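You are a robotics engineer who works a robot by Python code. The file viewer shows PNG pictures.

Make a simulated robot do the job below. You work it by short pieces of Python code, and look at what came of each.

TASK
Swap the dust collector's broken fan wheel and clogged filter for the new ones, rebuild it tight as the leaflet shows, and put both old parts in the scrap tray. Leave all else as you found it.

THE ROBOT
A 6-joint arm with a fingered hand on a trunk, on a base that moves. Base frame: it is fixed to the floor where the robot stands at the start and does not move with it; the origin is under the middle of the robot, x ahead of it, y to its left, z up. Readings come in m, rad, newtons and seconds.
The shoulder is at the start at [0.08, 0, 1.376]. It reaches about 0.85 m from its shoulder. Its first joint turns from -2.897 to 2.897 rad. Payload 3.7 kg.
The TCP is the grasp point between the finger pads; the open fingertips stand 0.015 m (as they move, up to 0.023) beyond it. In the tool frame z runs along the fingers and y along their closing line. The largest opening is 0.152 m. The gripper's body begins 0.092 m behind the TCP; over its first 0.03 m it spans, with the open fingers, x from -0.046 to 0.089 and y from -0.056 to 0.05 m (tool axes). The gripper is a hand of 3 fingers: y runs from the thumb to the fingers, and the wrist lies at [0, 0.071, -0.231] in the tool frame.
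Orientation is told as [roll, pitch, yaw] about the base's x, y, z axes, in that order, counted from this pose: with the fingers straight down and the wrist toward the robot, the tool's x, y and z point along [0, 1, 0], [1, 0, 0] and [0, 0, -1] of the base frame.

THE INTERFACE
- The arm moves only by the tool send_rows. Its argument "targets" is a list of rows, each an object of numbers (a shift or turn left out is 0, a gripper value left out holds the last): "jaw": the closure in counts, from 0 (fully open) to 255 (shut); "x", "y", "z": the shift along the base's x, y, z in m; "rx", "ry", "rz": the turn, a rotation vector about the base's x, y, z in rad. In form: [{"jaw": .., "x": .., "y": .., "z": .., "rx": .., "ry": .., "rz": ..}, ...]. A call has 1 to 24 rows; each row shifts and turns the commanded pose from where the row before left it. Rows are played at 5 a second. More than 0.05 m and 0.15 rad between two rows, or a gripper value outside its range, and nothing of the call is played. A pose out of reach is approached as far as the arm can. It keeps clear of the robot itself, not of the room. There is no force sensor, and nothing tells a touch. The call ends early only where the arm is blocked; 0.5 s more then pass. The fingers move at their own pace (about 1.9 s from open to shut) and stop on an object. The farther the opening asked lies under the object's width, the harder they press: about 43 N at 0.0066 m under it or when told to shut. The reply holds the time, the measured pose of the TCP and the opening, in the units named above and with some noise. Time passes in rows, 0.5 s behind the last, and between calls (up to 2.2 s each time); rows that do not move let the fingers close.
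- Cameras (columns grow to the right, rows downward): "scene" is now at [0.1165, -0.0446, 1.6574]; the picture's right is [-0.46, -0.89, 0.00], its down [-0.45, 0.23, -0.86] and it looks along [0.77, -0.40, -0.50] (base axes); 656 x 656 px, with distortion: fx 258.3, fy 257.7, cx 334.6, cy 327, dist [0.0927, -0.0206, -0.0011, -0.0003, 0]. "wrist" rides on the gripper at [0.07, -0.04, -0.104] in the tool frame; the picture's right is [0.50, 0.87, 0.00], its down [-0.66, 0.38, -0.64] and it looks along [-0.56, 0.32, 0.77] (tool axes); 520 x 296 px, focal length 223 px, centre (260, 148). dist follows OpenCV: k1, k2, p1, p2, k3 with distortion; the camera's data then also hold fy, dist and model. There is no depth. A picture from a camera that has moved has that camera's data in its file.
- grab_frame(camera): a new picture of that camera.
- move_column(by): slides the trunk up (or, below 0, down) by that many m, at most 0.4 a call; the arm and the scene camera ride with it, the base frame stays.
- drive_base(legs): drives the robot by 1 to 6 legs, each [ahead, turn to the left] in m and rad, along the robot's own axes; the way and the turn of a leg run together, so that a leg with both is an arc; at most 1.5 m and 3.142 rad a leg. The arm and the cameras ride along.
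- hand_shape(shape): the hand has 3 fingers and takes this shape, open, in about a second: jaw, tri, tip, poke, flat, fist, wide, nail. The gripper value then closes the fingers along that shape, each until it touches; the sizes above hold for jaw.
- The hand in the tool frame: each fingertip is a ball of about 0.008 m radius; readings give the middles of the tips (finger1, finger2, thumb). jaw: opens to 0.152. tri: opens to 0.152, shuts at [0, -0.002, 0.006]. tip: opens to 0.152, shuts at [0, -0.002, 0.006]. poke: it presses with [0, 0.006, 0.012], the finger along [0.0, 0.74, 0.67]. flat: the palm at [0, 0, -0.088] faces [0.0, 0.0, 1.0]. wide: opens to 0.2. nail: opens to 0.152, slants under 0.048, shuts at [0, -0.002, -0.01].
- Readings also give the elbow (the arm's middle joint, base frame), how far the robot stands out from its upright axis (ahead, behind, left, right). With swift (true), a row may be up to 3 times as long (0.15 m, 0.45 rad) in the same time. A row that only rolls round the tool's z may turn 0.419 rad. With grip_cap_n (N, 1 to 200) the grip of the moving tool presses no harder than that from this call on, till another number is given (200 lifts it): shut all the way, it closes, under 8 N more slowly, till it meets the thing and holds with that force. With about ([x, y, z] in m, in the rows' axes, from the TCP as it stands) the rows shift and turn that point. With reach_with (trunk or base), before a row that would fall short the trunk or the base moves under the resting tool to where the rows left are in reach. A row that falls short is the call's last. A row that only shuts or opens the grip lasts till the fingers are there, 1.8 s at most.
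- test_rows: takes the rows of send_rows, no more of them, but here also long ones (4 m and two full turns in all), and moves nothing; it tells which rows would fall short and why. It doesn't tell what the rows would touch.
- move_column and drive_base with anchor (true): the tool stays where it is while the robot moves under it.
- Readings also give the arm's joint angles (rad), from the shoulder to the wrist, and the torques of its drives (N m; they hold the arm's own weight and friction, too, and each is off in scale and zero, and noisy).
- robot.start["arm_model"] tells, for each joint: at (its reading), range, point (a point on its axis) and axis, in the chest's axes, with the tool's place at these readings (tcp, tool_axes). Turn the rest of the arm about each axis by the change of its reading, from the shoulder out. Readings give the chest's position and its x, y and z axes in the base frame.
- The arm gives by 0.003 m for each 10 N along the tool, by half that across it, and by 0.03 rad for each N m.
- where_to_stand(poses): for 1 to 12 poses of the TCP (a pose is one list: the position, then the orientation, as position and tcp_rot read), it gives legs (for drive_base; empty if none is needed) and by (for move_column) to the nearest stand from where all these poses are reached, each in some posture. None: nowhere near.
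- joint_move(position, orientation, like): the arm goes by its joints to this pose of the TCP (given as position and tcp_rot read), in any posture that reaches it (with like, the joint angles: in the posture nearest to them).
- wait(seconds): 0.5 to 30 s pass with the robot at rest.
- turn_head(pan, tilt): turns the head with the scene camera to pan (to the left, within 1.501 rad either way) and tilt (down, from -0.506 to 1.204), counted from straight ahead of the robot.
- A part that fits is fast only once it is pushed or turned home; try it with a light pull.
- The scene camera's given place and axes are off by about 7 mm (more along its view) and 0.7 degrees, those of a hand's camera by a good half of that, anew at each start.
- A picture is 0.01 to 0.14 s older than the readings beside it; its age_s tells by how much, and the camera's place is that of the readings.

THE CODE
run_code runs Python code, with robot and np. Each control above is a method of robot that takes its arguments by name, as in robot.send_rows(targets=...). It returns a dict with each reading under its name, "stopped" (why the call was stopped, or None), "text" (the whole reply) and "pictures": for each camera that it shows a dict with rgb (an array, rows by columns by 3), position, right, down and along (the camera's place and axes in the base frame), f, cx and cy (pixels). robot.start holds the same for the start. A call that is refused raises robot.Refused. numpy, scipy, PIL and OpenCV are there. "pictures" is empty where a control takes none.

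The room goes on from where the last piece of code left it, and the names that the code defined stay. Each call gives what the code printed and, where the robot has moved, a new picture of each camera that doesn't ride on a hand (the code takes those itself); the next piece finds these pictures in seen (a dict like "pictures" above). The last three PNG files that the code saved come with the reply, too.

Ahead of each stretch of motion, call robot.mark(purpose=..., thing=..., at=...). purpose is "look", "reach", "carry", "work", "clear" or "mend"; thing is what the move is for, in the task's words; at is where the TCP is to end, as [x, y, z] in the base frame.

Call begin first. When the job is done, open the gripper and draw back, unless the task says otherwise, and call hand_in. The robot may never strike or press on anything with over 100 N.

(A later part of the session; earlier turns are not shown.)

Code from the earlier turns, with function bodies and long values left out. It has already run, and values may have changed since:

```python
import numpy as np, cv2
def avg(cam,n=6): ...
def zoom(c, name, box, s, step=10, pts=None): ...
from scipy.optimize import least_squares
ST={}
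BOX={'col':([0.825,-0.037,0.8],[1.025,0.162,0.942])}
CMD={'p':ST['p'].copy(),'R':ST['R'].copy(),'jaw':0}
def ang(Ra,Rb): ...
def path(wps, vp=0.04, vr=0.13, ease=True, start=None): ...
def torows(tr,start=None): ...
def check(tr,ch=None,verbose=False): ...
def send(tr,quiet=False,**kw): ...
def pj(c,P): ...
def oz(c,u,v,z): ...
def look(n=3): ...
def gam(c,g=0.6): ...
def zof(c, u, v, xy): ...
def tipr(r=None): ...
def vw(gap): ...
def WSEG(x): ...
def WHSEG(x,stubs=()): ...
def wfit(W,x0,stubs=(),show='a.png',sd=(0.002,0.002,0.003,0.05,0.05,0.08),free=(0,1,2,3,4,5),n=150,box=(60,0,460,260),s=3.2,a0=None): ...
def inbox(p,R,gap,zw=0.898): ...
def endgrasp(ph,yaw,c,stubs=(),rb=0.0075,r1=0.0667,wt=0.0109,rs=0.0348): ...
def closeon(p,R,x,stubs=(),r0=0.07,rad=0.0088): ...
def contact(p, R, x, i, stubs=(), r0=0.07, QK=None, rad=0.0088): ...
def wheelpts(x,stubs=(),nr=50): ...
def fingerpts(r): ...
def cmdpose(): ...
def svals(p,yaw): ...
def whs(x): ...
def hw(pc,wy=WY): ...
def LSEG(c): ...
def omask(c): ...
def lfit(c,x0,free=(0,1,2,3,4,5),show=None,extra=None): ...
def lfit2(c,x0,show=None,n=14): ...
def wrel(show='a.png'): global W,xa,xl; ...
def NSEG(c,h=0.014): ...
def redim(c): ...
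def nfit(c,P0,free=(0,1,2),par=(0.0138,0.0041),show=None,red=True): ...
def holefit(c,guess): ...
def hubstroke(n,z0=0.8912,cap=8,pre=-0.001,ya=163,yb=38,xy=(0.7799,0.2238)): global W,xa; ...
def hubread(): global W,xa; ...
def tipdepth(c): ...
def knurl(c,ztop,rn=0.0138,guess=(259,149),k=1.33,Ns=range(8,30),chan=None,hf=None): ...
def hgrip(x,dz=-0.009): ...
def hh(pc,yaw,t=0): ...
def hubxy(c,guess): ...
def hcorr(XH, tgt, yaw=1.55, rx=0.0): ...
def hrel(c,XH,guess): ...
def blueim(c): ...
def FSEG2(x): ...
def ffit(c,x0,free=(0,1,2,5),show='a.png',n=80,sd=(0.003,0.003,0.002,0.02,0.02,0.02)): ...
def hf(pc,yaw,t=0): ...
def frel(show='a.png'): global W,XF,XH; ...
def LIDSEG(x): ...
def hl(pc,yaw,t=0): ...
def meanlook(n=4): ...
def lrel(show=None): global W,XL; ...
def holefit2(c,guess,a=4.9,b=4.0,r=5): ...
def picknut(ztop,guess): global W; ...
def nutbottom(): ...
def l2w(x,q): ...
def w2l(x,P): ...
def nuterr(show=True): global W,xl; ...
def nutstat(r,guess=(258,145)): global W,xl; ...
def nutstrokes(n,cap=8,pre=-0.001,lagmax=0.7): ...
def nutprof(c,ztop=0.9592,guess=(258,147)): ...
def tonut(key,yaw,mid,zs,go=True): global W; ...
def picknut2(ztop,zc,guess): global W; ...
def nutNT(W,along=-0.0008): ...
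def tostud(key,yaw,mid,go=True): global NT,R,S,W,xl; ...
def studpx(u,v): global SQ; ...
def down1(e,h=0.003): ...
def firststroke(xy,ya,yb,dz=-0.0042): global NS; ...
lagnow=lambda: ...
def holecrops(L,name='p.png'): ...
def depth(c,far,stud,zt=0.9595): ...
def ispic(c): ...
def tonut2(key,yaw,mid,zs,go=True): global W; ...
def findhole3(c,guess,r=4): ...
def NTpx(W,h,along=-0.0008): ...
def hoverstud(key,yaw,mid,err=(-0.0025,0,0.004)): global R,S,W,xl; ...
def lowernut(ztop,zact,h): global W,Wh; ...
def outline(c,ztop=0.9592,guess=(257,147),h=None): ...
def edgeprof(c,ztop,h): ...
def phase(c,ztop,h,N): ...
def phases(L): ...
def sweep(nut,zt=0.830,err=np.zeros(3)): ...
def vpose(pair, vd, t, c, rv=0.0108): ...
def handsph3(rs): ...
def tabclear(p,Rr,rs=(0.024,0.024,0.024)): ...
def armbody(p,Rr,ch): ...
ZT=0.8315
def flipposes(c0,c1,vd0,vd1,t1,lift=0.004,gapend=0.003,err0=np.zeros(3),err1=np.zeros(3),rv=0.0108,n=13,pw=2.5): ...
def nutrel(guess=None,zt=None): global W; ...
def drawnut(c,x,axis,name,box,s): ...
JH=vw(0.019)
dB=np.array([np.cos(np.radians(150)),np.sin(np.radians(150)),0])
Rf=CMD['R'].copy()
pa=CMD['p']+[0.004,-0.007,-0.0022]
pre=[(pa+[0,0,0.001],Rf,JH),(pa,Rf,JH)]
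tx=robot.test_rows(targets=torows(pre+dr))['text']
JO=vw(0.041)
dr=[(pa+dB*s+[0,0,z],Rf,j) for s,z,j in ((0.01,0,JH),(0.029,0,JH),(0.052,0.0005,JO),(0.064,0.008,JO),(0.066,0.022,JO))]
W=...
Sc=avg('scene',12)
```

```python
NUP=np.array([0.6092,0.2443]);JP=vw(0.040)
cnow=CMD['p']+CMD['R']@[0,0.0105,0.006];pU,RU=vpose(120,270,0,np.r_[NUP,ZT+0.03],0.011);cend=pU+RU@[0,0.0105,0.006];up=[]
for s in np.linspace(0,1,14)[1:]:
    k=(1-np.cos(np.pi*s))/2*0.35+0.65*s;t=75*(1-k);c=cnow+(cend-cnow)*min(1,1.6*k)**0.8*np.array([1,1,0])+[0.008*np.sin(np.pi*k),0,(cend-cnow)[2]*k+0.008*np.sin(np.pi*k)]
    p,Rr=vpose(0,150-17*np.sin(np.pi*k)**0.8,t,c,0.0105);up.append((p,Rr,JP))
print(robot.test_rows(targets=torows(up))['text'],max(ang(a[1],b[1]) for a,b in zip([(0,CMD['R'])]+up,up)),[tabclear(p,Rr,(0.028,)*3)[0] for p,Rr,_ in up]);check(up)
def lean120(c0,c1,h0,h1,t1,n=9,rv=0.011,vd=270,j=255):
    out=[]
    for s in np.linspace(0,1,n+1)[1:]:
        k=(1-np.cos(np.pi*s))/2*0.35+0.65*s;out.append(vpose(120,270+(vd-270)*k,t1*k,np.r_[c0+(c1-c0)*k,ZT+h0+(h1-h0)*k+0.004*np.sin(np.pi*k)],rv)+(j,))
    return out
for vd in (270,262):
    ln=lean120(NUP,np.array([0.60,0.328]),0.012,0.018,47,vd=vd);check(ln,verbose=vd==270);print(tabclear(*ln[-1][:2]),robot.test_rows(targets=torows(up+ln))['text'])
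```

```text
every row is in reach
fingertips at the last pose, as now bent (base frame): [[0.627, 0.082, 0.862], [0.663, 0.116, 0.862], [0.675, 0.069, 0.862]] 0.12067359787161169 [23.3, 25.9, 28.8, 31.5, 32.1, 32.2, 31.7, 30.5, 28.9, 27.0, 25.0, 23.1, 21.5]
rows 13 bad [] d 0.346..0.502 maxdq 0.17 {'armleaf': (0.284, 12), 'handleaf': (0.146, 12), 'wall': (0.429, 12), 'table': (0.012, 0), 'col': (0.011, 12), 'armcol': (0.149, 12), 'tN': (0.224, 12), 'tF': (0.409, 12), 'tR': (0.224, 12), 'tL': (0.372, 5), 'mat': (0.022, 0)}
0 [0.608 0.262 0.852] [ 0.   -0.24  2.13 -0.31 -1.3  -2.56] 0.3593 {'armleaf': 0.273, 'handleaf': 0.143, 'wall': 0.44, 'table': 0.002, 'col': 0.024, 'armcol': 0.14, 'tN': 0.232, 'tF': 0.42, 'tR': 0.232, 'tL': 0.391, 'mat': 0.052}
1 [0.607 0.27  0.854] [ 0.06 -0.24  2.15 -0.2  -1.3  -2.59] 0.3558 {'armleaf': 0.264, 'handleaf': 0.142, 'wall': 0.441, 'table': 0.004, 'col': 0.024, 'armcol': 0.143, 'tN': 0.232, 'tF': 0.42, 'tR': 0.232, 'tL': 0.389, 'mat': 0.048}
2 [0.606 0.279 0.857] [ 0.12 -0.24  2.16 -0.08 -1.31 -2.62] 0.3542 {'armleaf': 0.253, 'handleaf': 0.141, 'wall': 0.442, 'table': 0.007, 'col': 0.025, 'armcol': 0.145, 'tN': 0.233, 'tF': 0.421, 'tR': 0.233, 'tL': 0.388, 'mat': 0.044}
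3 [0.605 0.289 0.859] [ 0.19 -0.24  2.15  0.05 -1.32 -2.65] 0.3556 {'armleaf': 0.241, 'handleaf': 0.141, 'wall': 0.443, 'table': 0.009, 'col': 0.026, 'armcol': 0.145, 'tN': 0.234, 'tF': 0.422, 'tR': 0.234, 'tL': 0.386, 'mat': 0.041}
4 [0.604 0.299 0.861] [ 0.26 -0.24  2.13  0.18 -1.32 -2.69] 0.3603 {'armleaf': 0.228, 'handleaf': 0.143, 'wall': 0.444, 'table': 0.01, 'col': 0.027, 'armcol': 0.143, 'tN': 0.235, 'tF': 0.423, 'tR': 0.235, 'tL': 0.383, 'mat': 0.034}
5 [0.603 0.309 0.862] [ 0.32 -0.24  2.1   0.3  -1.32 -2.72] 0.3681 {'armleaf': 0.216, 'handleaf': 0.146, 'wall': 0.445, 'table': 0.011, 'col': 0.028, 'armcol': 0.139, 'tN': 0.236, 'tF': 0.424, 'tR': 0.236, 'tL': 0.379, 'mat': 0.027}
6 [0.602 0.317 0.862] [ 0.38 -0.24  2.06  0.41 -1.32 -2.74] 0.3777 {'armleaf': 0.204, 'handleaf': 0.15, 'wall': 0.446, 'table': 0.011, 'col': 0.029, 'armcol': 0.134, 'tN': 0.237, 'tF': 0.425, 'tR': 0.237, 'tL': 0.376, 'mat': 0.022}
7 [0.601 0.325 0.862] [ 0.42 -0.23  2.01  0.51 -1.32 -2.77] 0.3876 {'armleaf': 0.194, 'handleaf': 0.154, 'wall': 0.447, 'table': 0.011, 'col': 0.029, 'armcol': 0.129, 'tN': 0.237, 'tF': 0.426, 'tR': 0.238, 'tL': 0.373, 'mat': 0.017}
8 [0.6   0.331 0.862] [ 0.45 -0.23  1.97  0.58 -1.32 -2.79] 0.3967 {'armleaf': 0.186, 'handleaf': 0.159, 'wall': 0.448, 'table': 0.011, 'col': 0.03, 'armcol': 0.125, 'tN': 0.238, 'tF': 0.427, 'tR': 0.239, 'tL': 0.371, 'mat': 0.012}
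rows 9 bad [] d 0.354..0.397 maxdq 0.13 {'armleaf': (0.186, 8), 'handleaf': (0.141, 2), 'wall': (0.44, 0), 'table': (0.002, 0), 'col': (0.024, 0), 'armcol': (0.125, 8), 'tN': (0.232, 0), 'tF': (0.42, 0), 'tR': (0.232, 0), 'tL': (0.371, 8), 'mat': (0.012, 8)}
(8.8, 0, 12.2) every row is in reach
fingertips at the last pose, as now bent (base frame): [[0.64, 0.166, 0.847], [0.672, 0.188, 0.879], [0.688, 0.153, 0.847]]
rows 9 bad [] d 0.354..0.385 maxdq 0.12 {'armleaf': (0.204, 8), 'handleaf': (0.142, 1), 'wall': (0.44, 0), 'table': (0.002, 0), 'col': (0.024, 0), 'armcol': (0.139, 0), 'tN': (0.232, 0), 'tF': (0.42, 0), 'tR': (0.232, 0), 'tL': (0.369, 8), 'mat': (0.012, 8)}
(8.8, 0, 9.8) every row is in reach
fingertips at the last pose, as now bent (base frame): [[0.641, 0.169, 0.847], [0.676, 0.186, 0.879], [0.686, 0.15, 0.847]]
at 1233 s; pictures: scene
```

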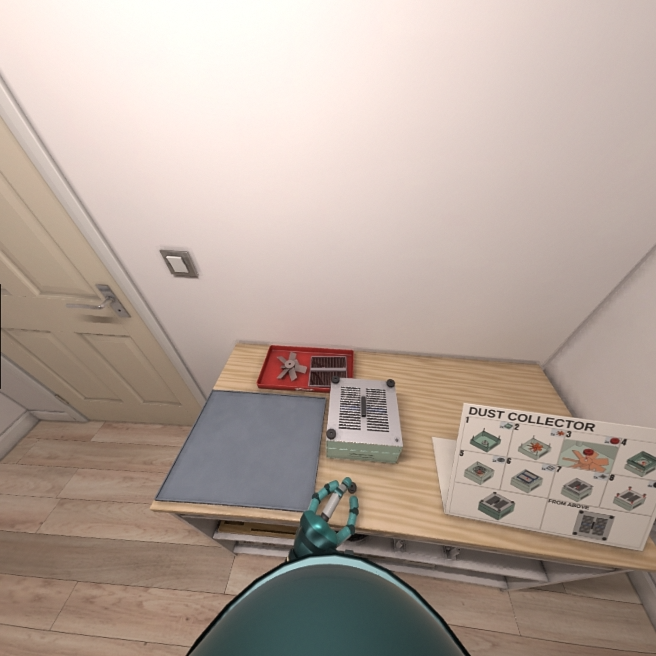

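```python
send(up,grip_cap_n=4);P=nutrel();WM=W;zoom(gam(W),'a.png',(0,0,520,296),2.4,20)
```

```text
t 1236.0 p [0.6094 0.2553 0.867 ] err mm [ 0.2  0.  -0.5] fk-cam [-1.7  0.5  0. ] deg [-0.1 -0.   0. ] gap 0.0424 tq [-0.95, 2.15, -1.62, 6.9, -0.43, 0.69, -0.01]
px [258.3 114.4] (np.float64(256.04000143493386), np.float64(114.15713143327973)) nut [0.6107 0.2441 0.8447] in tool [ 9.  -6.7 22.3] [[0.029, 0.0064], [0.0282, 0.0051], [0.0269, 0.0066]]
at 1236 s; pictures: scene, w.png, a.png
```

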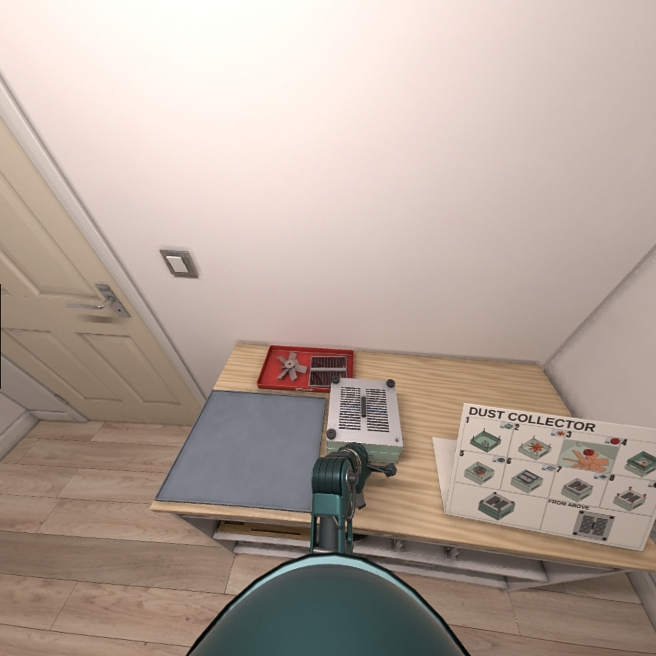

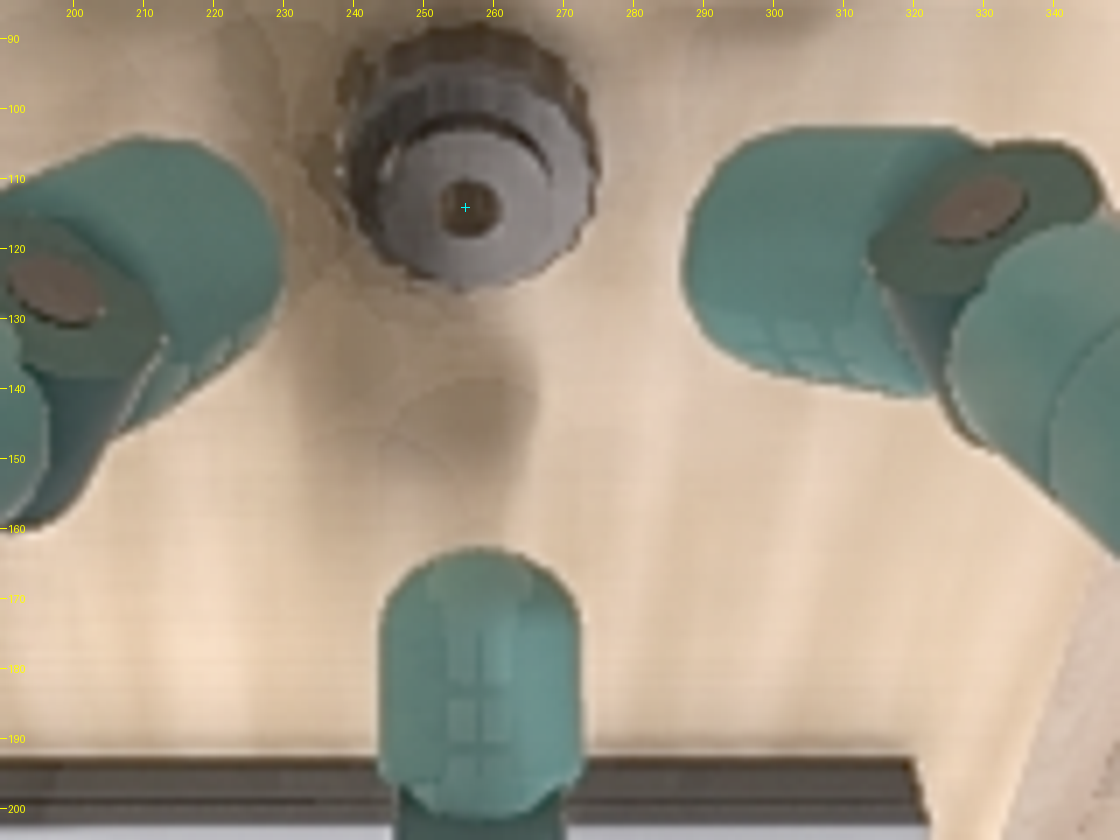

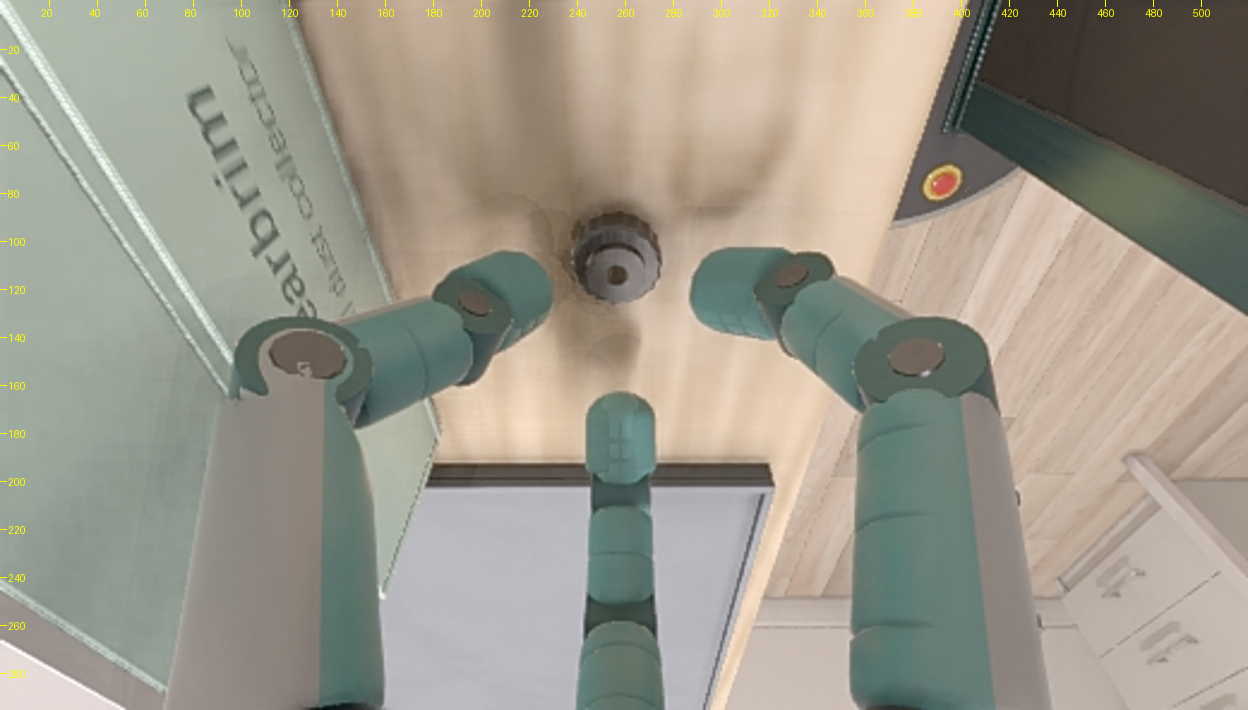

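```python
for u in (200,230,290,315):
    b=oz(W,u,192.8,ZT);print(u,np.round(b,4),[np.round(zof(W,u+(u-260)*0.04,v,b[:2])[0]-ZT,4) for v in (199,202.3)])
NUP=P[:2].copy();RP=CMD['R'].copy();VT=np.array([0.866,-0.5,0]);c=np.r_[NUP,ZT+0.0078];p1=c-RP@(VT*0.0115+[0,0,0.006])+[0,0,0.0002]
tr=path([(p1+[0,0,0.008],RP,JP),(p1,RP,JP)],vp=0.01)
def nutV():
    P=nutrel();q=ST['R'].T@(np.r_[P[:2],ZT+0.008]-ST['pm']);a,b=q@VT,q@[0.5,0.866,0];print('along V %.1f side %.1f'%(a*1e3,b*1e3));return P,a,b
if not check(tr): send(tr,grip_cap_n=4);P,a,b=nutV()
```

```text
200 [0.6673 0.3426 0.8315] [np.float64(0.0077), np.float64(0.0113)]
230 [0.6375 0.3426 0.8315] [np.float64(0.0075), np.float64(0.0113)]
290 [0.5779 0.3426 0.8315] [np.float64(0.0075), np.float64(0.0113)]
315 [0.5531 0.3426 0.8315] [np.float64(0.0077), np.float64(0.0113)]
rows 4 bad [] d 0.352..0.367 maxdq 0.03 {'armleaf': (0.278, 3), 'handleaf': (0.143, 3), 'wall': (0.427, 1), 'table': (-0.004, 3), 'col': (0.009, 1), 'armcol': (0.132, 3), 'tN': (0.218, 3), 'tF': (0.405, 3), 'tR': (0.218, 3), 'tL': (0.381, 3), 'mat': (0.037, 3)}
t 1237.0 p [0.6094 0.2554 0.8456] err mm [-1.3 -0.2  0.1] fk-cam [-1.  -0.2 -1.2] deg [-0.1 -0.1  0. ] gap 0.0424 tq [-0.92, 2.07, -1.7, 6.56, -0.39, 0.63, 0.02]
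px [255.6 133.1] (np.float64(257.6404317740636), np.float64(133.0795990026624)) nut [0.6095 0.2441 0.8447] in tool [ 9.7 -5.7  0.9] [[0.029, 0.0064], [0.0282, 0.0051], [0.0269, 0.0066]]
along V 11.3 side -0.1
at 1237 s; pictures: scene, w.png
```

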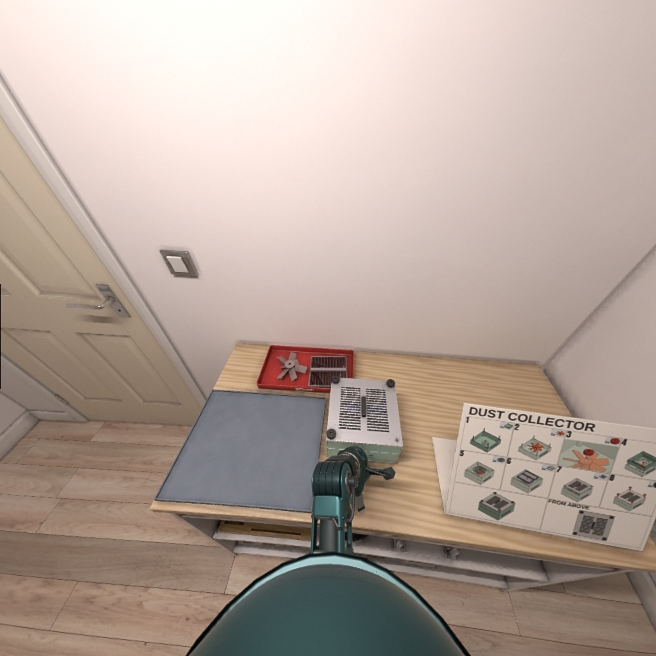

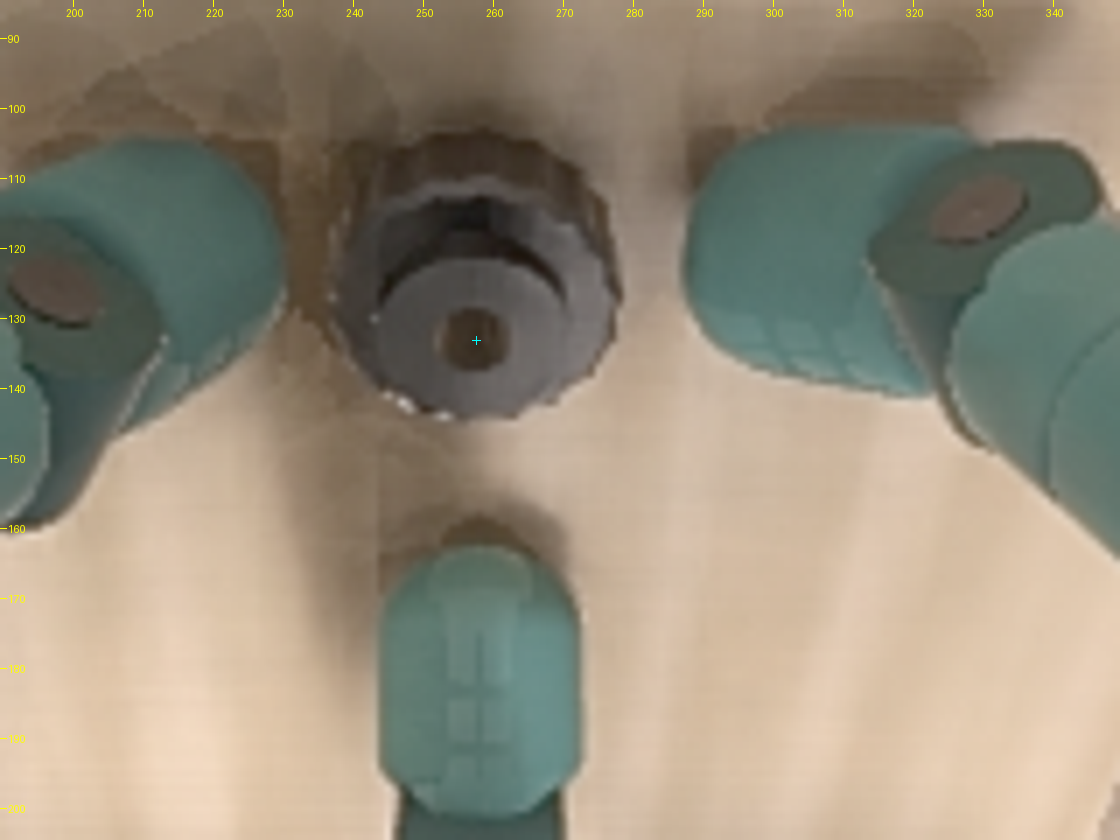

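```python
BOX['mat']=([0.548,0.3426,0.83],[0.867,0.74,0.8428])
send([(CMD['p'].copy(),RP,JH)],grip_cap_n=4);P,a,b=nutV();print(ST['r']['fingertips']);WP0=W
if 0.009<a<0.0128:
    ln=[(CMD['p']+[0,0,0.003],RP,JH)]+lean120(P[:2],np.array([0.602,0.326]),0.012,0.019,50,rv=a,j=JH);print(tabclear(*ln[-1][:2]))
    if not check(ln): send(ln,grip_cap_n=4);W=look();print(tipr(),findhole3(W,(257,133),5));zoom(gam(W),'a.png',(190,70,330,190),8,10)
```

```text
t 1238.1 p [0.6095 0.2554 0.846 ] err mm [-1.2 -0.2  0.5] fk-cam [-0.4 -0.2 -0.7] deg [-0.2 -0.1  0. ] gap 0.0271 tq [-1.44, 2.38, -1.61, 6.59, -0.48, 0.57, 0.03]
px [255.8 132.6] (np.float64(258.2869373668864), np.float64(135.3863058027327)) nut [0.6092 0.2461 0.8447] in tool [ 8.2 -4.4  1.3] [[0.0218, 0.0064], [0.0151, 0.004], [0.0209, 0.0066]]
along V 9.3 side 0.3
[[0.019, 0.0106, 0.0064], [-0.0132, 0.0074, 0.004], [0.0001, -0.0209, 0.0066]]
(8.4, 0, 10.7)
rows 10 bad [] d 0.355..0.407 maxdq 0.14 {'armleaf': (0.172, 9), 'handleaf': (0.138, 3), 'wall': (0.433, 0), 'table': (-0.001, 0), 'col': (0.015, 0), 'armcol': (0.119, 9), 'tN': (0.224, 0), 'tF': (0.411, 0), 'tR': (0.224, 0), 'tL': (0.369, 9), 'mat': (0.01, 9)}
t 1240.4 p [0.6012 0.3274 0.862 ] err mm [-0.8  0.1  0.5] fk-cam [-0.6  0.6 -1.2] deg [-0.  -0.2 -0.2] gap 0.0272 tq [-1.26, 3.02, -1.53, 6.38, 0.68, 0.42, 0.1]
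[[0.0218, 0.0064], [0.0151, 0.004], [0.0205, 0.0046]] (np.float64(258.75), np.float64(135.75))
at 1240 s; pictures: scene, w.png, a.png
```

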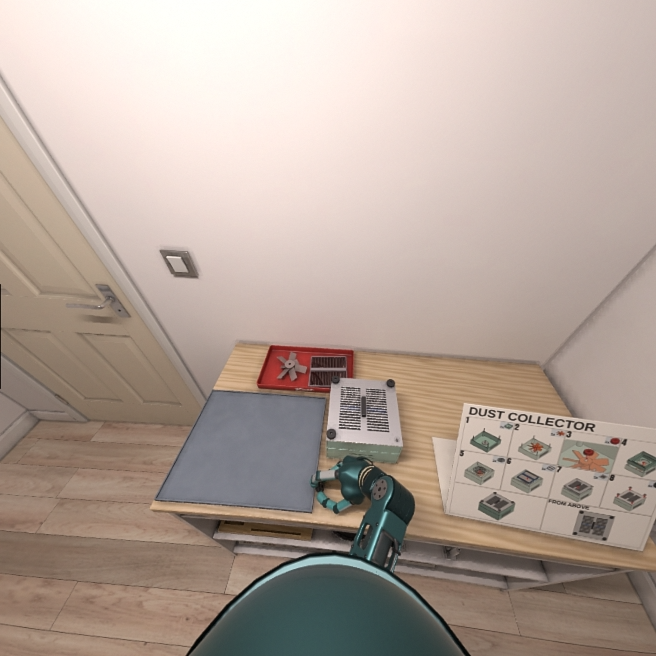

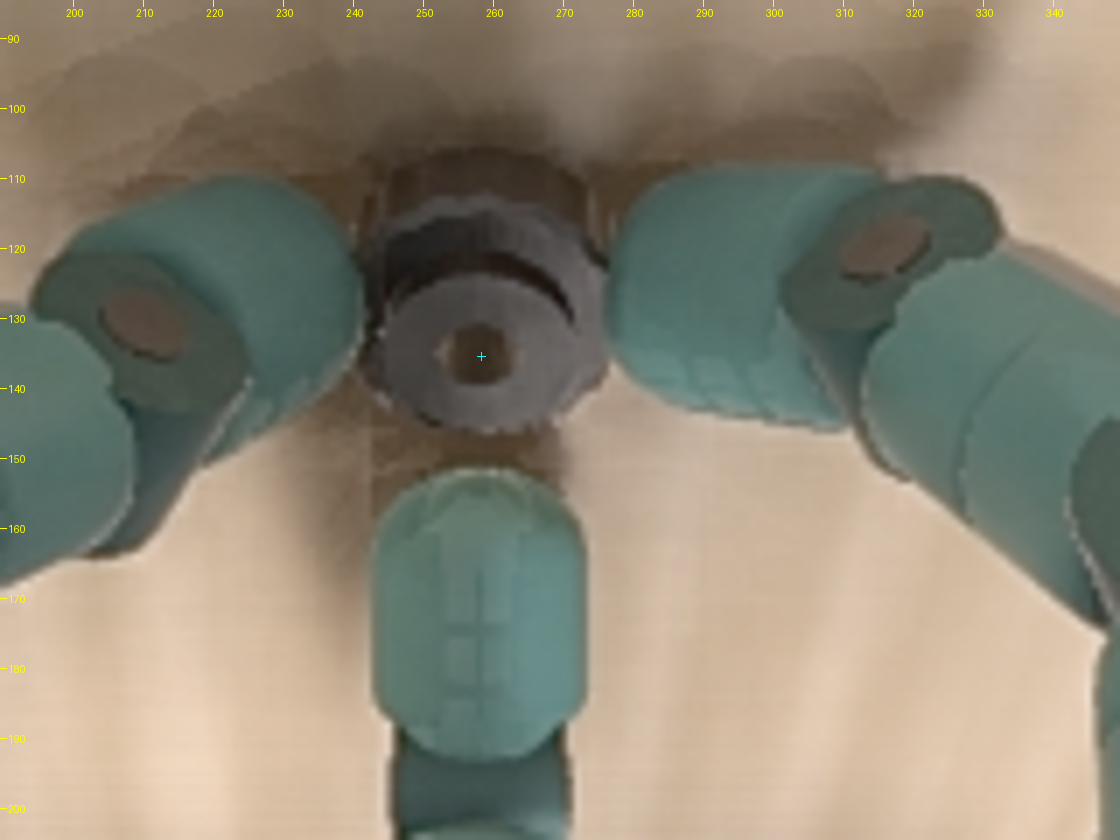

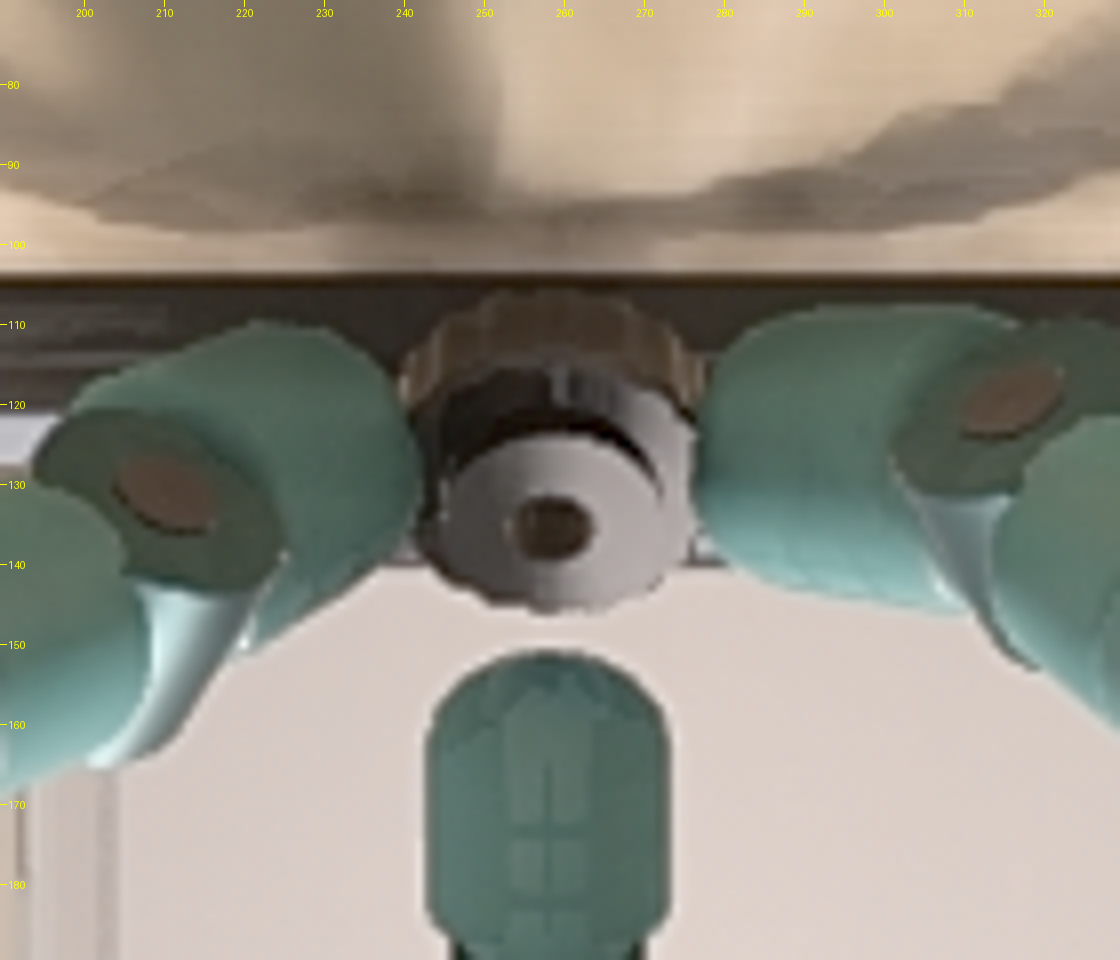

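```python
Rf=CMD['R'].copy();pa=CMD['p'].copy();WL0=W
tr=[(pa+[0,dv,dz],Rf,JH) for dv,dz in ((0,-0.003),(0,-0.0055),(-0.001,-0.0066),(-0.004,-0.0068),(-0.007,-0.007))];print(tabclear(*tr[-1][:2]))
if not check(tr): send(tr,grip_cap_n=4);W=look();print(tipr());zoom(gam(W),'a.png',(190,70,330,190),8,10)
```

```text
(1.4, 0, 16.9)
rows 5 bad [] d 0.410..0.415 maxdq 0.01 {'armleaf': (0.164, 4), 'handleaf': (0.147, 4), 'wall': (0.442, 0), 'table': (0.0, 4), 'col': (0.022, 0), 'armcol': (0.116, 2), 'tN': (0.229, 0), 'tF': (0.418, 0), 'tR': (0.229, 0), 'tL': (0.369, 0), 'mat': (0.008, 1)}
t 1241.9 p [0.6018 0.3198 0.8548] err mm [-0.2 -0.6  0.4] fk-cam [-1.5  0.9  1.1] deg [-0.3 -0.1 -0.1] gap 0.0276 tq [-0.86, 2.7, -1.69, 5.92, 0.49, 0.29, 0.03]
[[0.0218, 0.0064], [0.0151, 0.004], [0.0203, 0.0049]]
at 1242 s; pictures: scene, a.png
```

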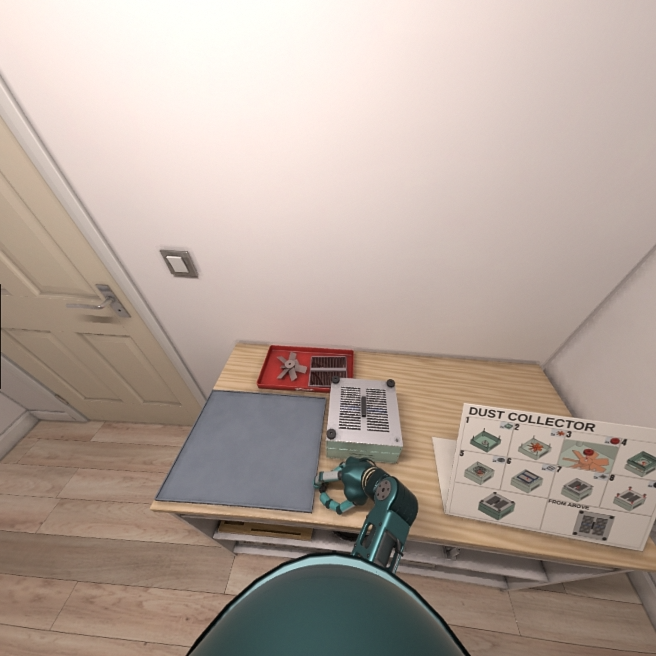

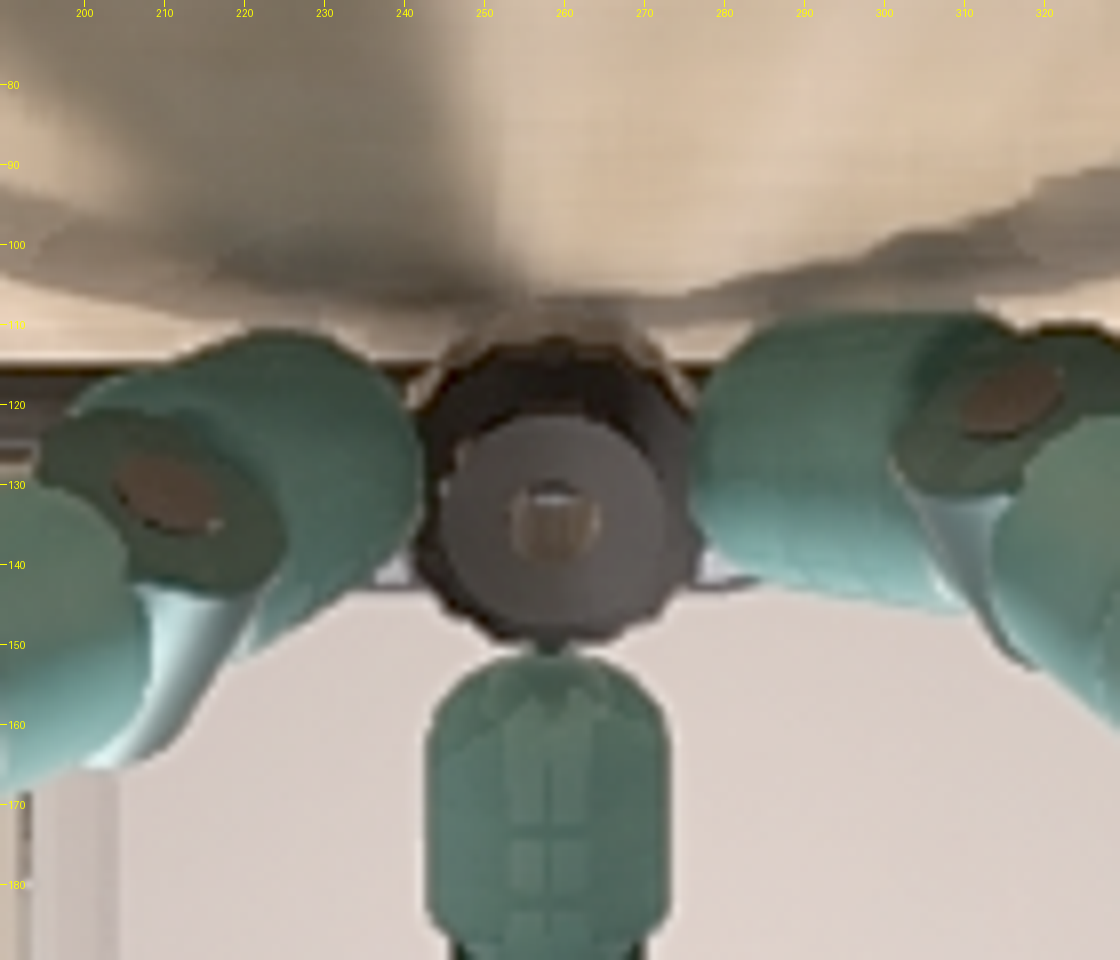

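```python
def nutpts(x,n=36):
    # x: centre of the old top face (3), angle
    al=x[3];ax=np.array([0,-np.sin(al),np.cos(al)]);e1=np.array([1.,0,0]);e2=np.cross(ax,e1);t=np.linspace(0,2*np.pi,n,endpoint=False)
    return [x[:3]+ax*h+r_*(np.outer(np.cos(t),e1)+np.outer(np.sin(t),e2)) for h,r_ in ((0,0.0124),(0.009,0.0124),(0.0132,0.0080))],ax
def fitnut(c,meas,x0):
    def f(x):
        C,ax=nutpts(x);V=[np.array(pj(c,q)) for q in C];o=[]
        for i,k,val in meas: o.append((V[i][:,1].min() if k=='min' else V[i][:,1].max() if k=='max' else V[i][:,0].mean())-val)
        hinge=x[:3]+ax*0.0078;q=ST['R'].T@(hinge-ST['pm'])
        return np.r_[o,(q[2]-0.006)/0.001]
    s=least_squares(f,x0,x_scale=[.001,.001,.001,.05]);x=s.x;C,ax=nutpts(x);q=ST['R'].T@(x[:3]+ax*0.0078-ST['pm'])
    T=np.array(ST['r']['fingertips'])@ST['R'].T+ST['pm']
    print('alpha %.0f'%np.degrees(x[3]),'face centre',np.round(x[:3],4),'lowest-ZT %.1f'%((min(c_[:,2].min() for c_ in C)-ZT)*1e3),'V %.1f z %.1f'%(q@VT*1e3,q[2]*1e3),'balls',np.round((T[[0,2],2]-ZT)*1e3,1),'res',np.round(s.fun,1))
    zoom(gam(c),'a.png',(220,90,300,165),13,5,pts=pj(c,np.vstack(nutpts(x,18)[0])));return x
xn=fitnut(W,[(0,'min',108.3),(1,'min',111.8),(1,'max',150.8),(2,'min',121.2),(2,'max',148),(2,'u',258.6)],np.r_[0.602,0.326,0.843,1.2])
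```

```text
alpha 67 face centre [0.6013 0.3255 0.8412] lowest-ZT -1.7 V 9.0 z 5.7 balls [10.6 12.3] res [ 0.3  0.4 -0.   0.2 -1.  -0.  -0.3]
at 1242 s; pictures: a.png
```

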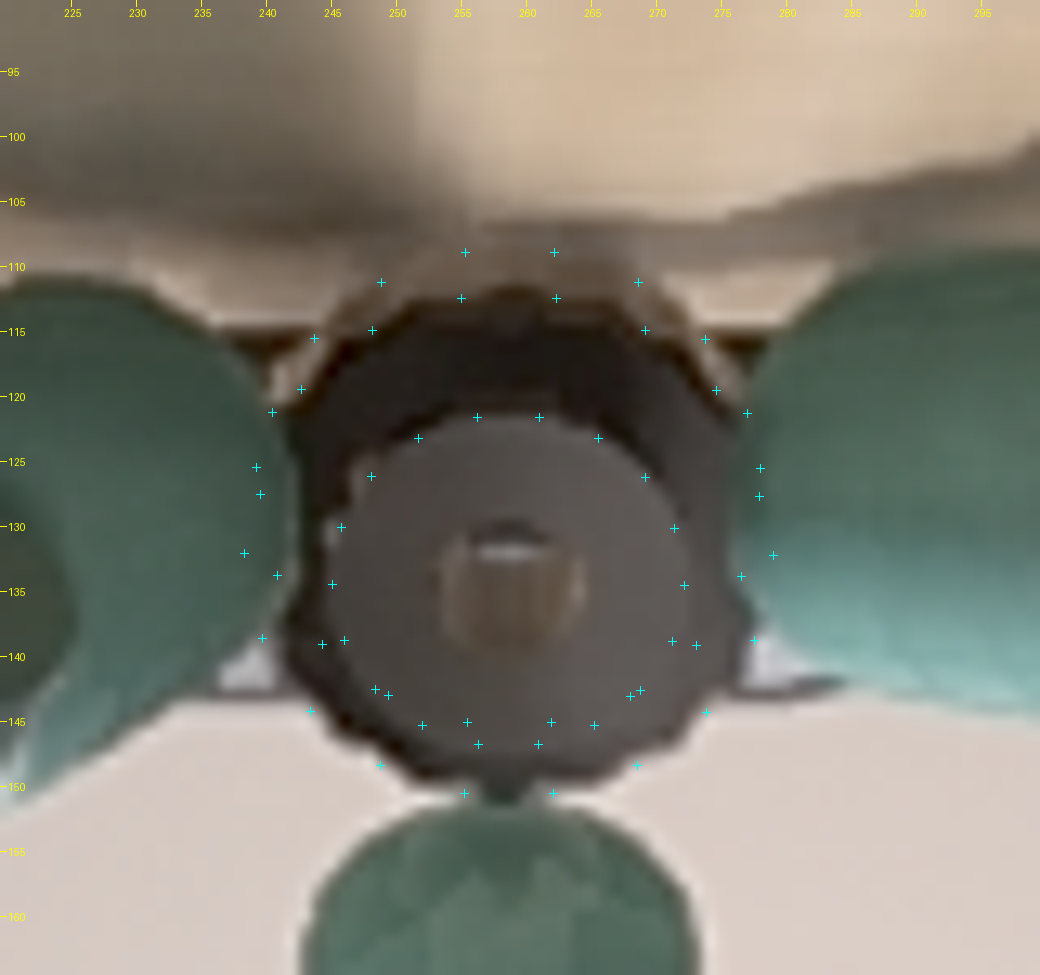

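```python
pa=CMD['p'].copy()
tr=[(pa+[0,dv,dz],Rf,JH) for dv,dz in ((-0.0015,-0.0006),(-0.004,-0.0015),(-0.007,-0.0022),(-0.010,-0.0025),(-0.013,-0.0028))]
if not check(tr): send(tr,grip_cap_n=4);W=look();print(tipr());zoom(gam(W),'a.png',(220,90,300,165),13,5)
```

```text
rows 5 bad [] d 0.416..0.421 maxdq 0.01 {'armleaf': (0.153, 4), 'handleaf': (0.134, 4), 'wall': (0.442, 0), 'table': (-0.002, 2), 'col': (0.023, 0), 'armcol': (0.115, 3), 'tN': (0.229, 0), 'tF': (0.418, 0), 'tR': (0.229, 0), 'tL': (0.374, 0), 'mat': (0.014, 0)}
t 1243.2 p [0.6018 0.3084 0.852 ] err mm [-0.2  1.   0.4] fk-cam [-0.8 -1.3  0.1] deg [-0.3 -0.1 -0.1] gap 0.0275 tq [-1.19, 3.25, -1.74, 6.26, 0.58, 0.29, 0.11]
[[0.0209, 0.0055], [0.0151, 0.004], [0.0203, 0.0049]]
at 1243 s; pictures: scene, a.png
```

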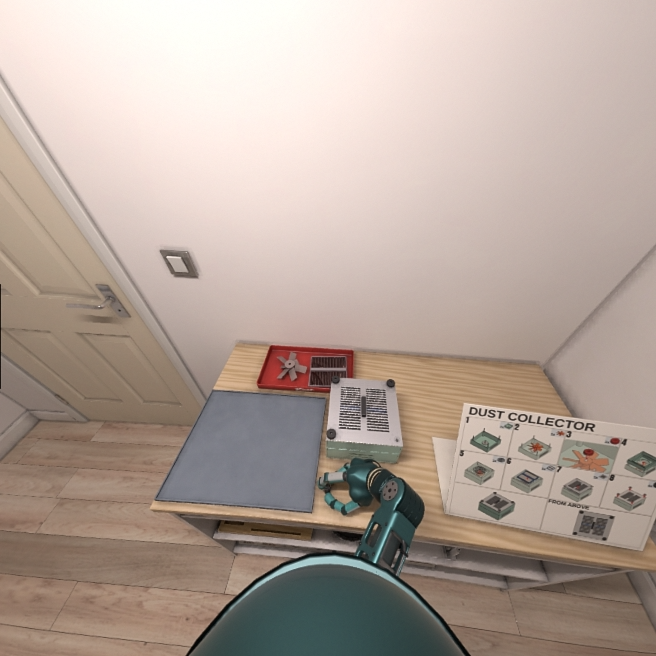

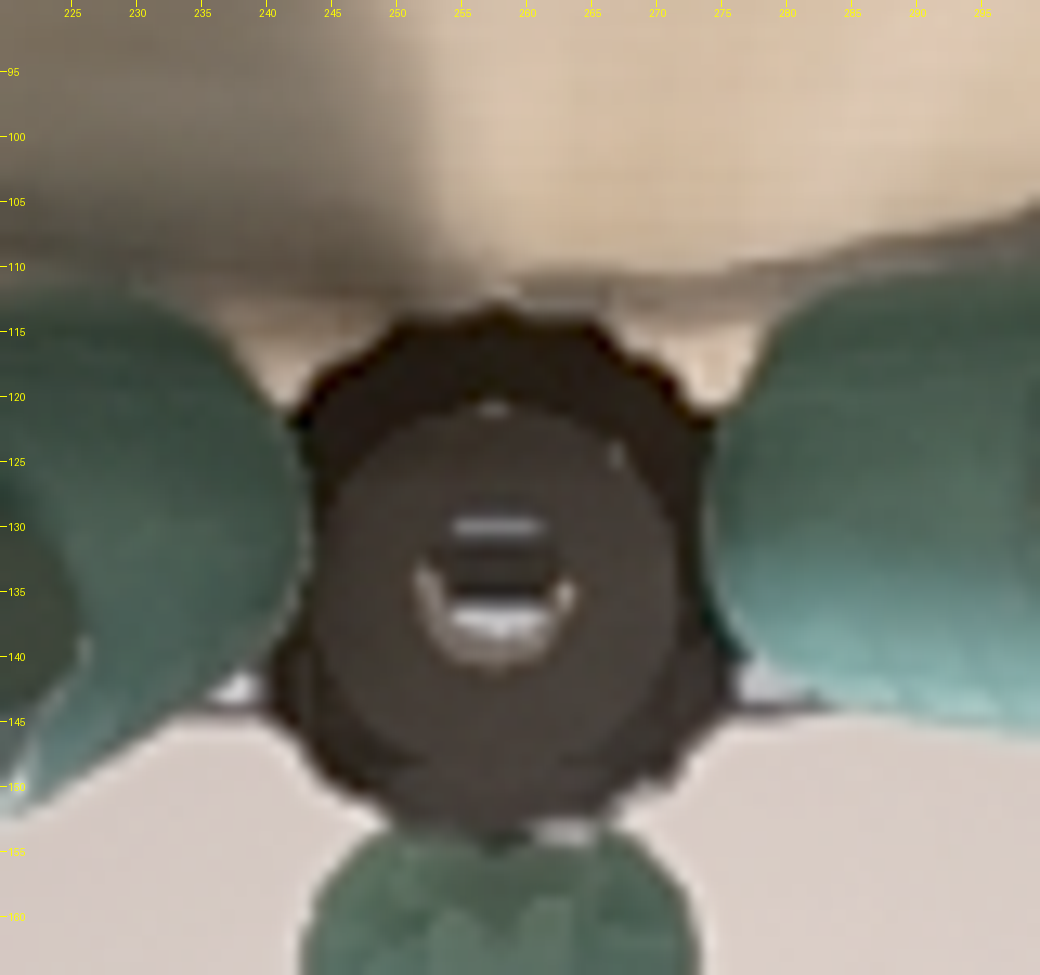

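```python
xn=fitnut(W,[(1,'min',113),(1,'max',154.3),(2,'min',121.0),(2,'max',148.5),(2,'u',257.6),(0,'min',112.8)],np.r_[0.602,0.316,0.843,1.4])
print(oz(W,230,121.0,ZT),oz(WL0,258,103.7,ZT),ST['pm'],np.array(ST['r']['fingertips'])@ST['R'].T+ST['pm']);zoom(gam(W),'w.png',(100,80,420,170),4,10)
```

```text
alpha 79 face centre [0.6019 0.3156 0.8413] lowest-ZT -2.4 V 7.3 z 5.7 balls [8.6 9.5] res [ 0.5 -0.6  0.3 -0.5 -0.   0.2 -0.3]
[0.62272412 0.33592082 0.8315    ] [0.60134582 0.34048052 0.8315    ] [0.60177225 0.30838316 0.85201231] [[0.58398878 0.30558644 0.84013519]
 [0.60195338 0.32121407 0.86097528]
 [0.61927715 0.30543505 0.84101109]]
at 1243 s; pictures: a.png, w.png
```

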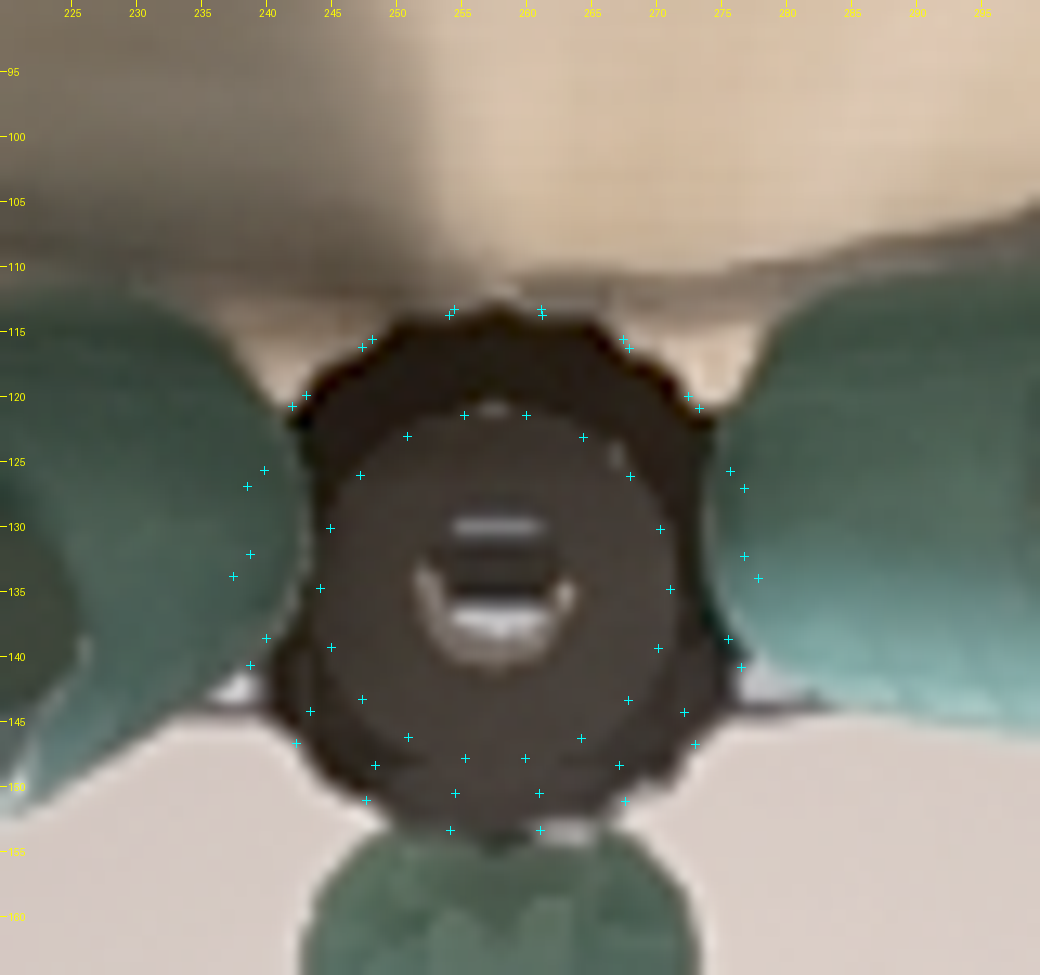

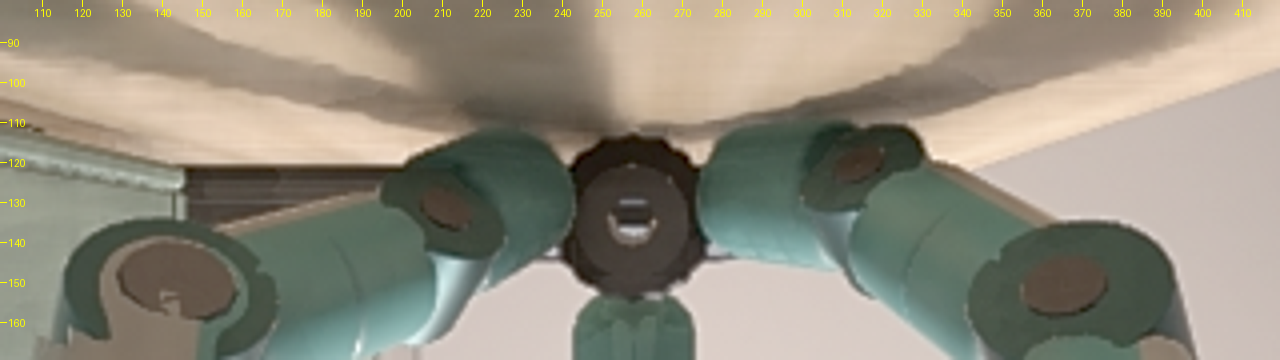

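```python
pa=CMD['p'].copy();JO=vw(0.041)
tr=[(pa+[0,dv,dz],Rf,JH) for dv,dz in ((0,0.003),(0.008,0.004),(0.019,0.004),(0.0255,0.003),(0.027,0.0012))]
if not check(tr):
    send(tr,grip_cap_n=4);W=look();print(tipr());zoom(gam(W),'w.png',(220,90,300,165),13,5)
    if ST['r']['finger_gap']>0.02 and abs(ST['pm'][1]-0.3084-0.027)<0.002:
        send([(CMD['p'].copy(),Rf,JO)],grip_cap_n=4);W=look();print(tipr());zoom(gam(W),'a.png',(220,90,300,165),13,5)
```

```text
rows 5 bad [] d 0.412..0.418 maxdq 0.04 {'armleaf': (0.154, 0), 'handleaf': (0.134, 0), 'wall': (0.442, 0), 'table': (-0.001, 4), 'col': (0.022, 2), 'armcol': (0.115, 4), 'tN': (0.229, 0), 'tF': (0.418, 0), 'tR': (0.229, 0), 'tL': (0.364, 4), 'mat': (0.001, 4)}
t 1244.7 p [0.6011 0.3347 0.8522] err mm [-0.9  0.3 -0.7] fk-cam [-1.5 -0.1  0.7] deg [-0.3 -0.2 -0.1] gap 0.0244 tq [-1.71, 1.35, -1.58, 6.12, 0.48, 0.14, -0.04]
[[0.0193, 0.0049], [0.015, 0.0039], [0.0204, 0.0058]]
t 1246.3 p [0.6014 0.3355 0.8539] err mm [-0.6  1.1  1. ] fk-cam [0.3 0.4 0.7] deg [0.1 0.1 0.1] gap 0.0429 tq [-0.31, 2.17, -1.73, 4.78, -0.8, 0.78, -0.21]
[[0.028, 0.0057], [0.0285, 0.0057], [0.0286, 0.0051]]
at 1246 s; pictures: scene, w.png, a.png
```

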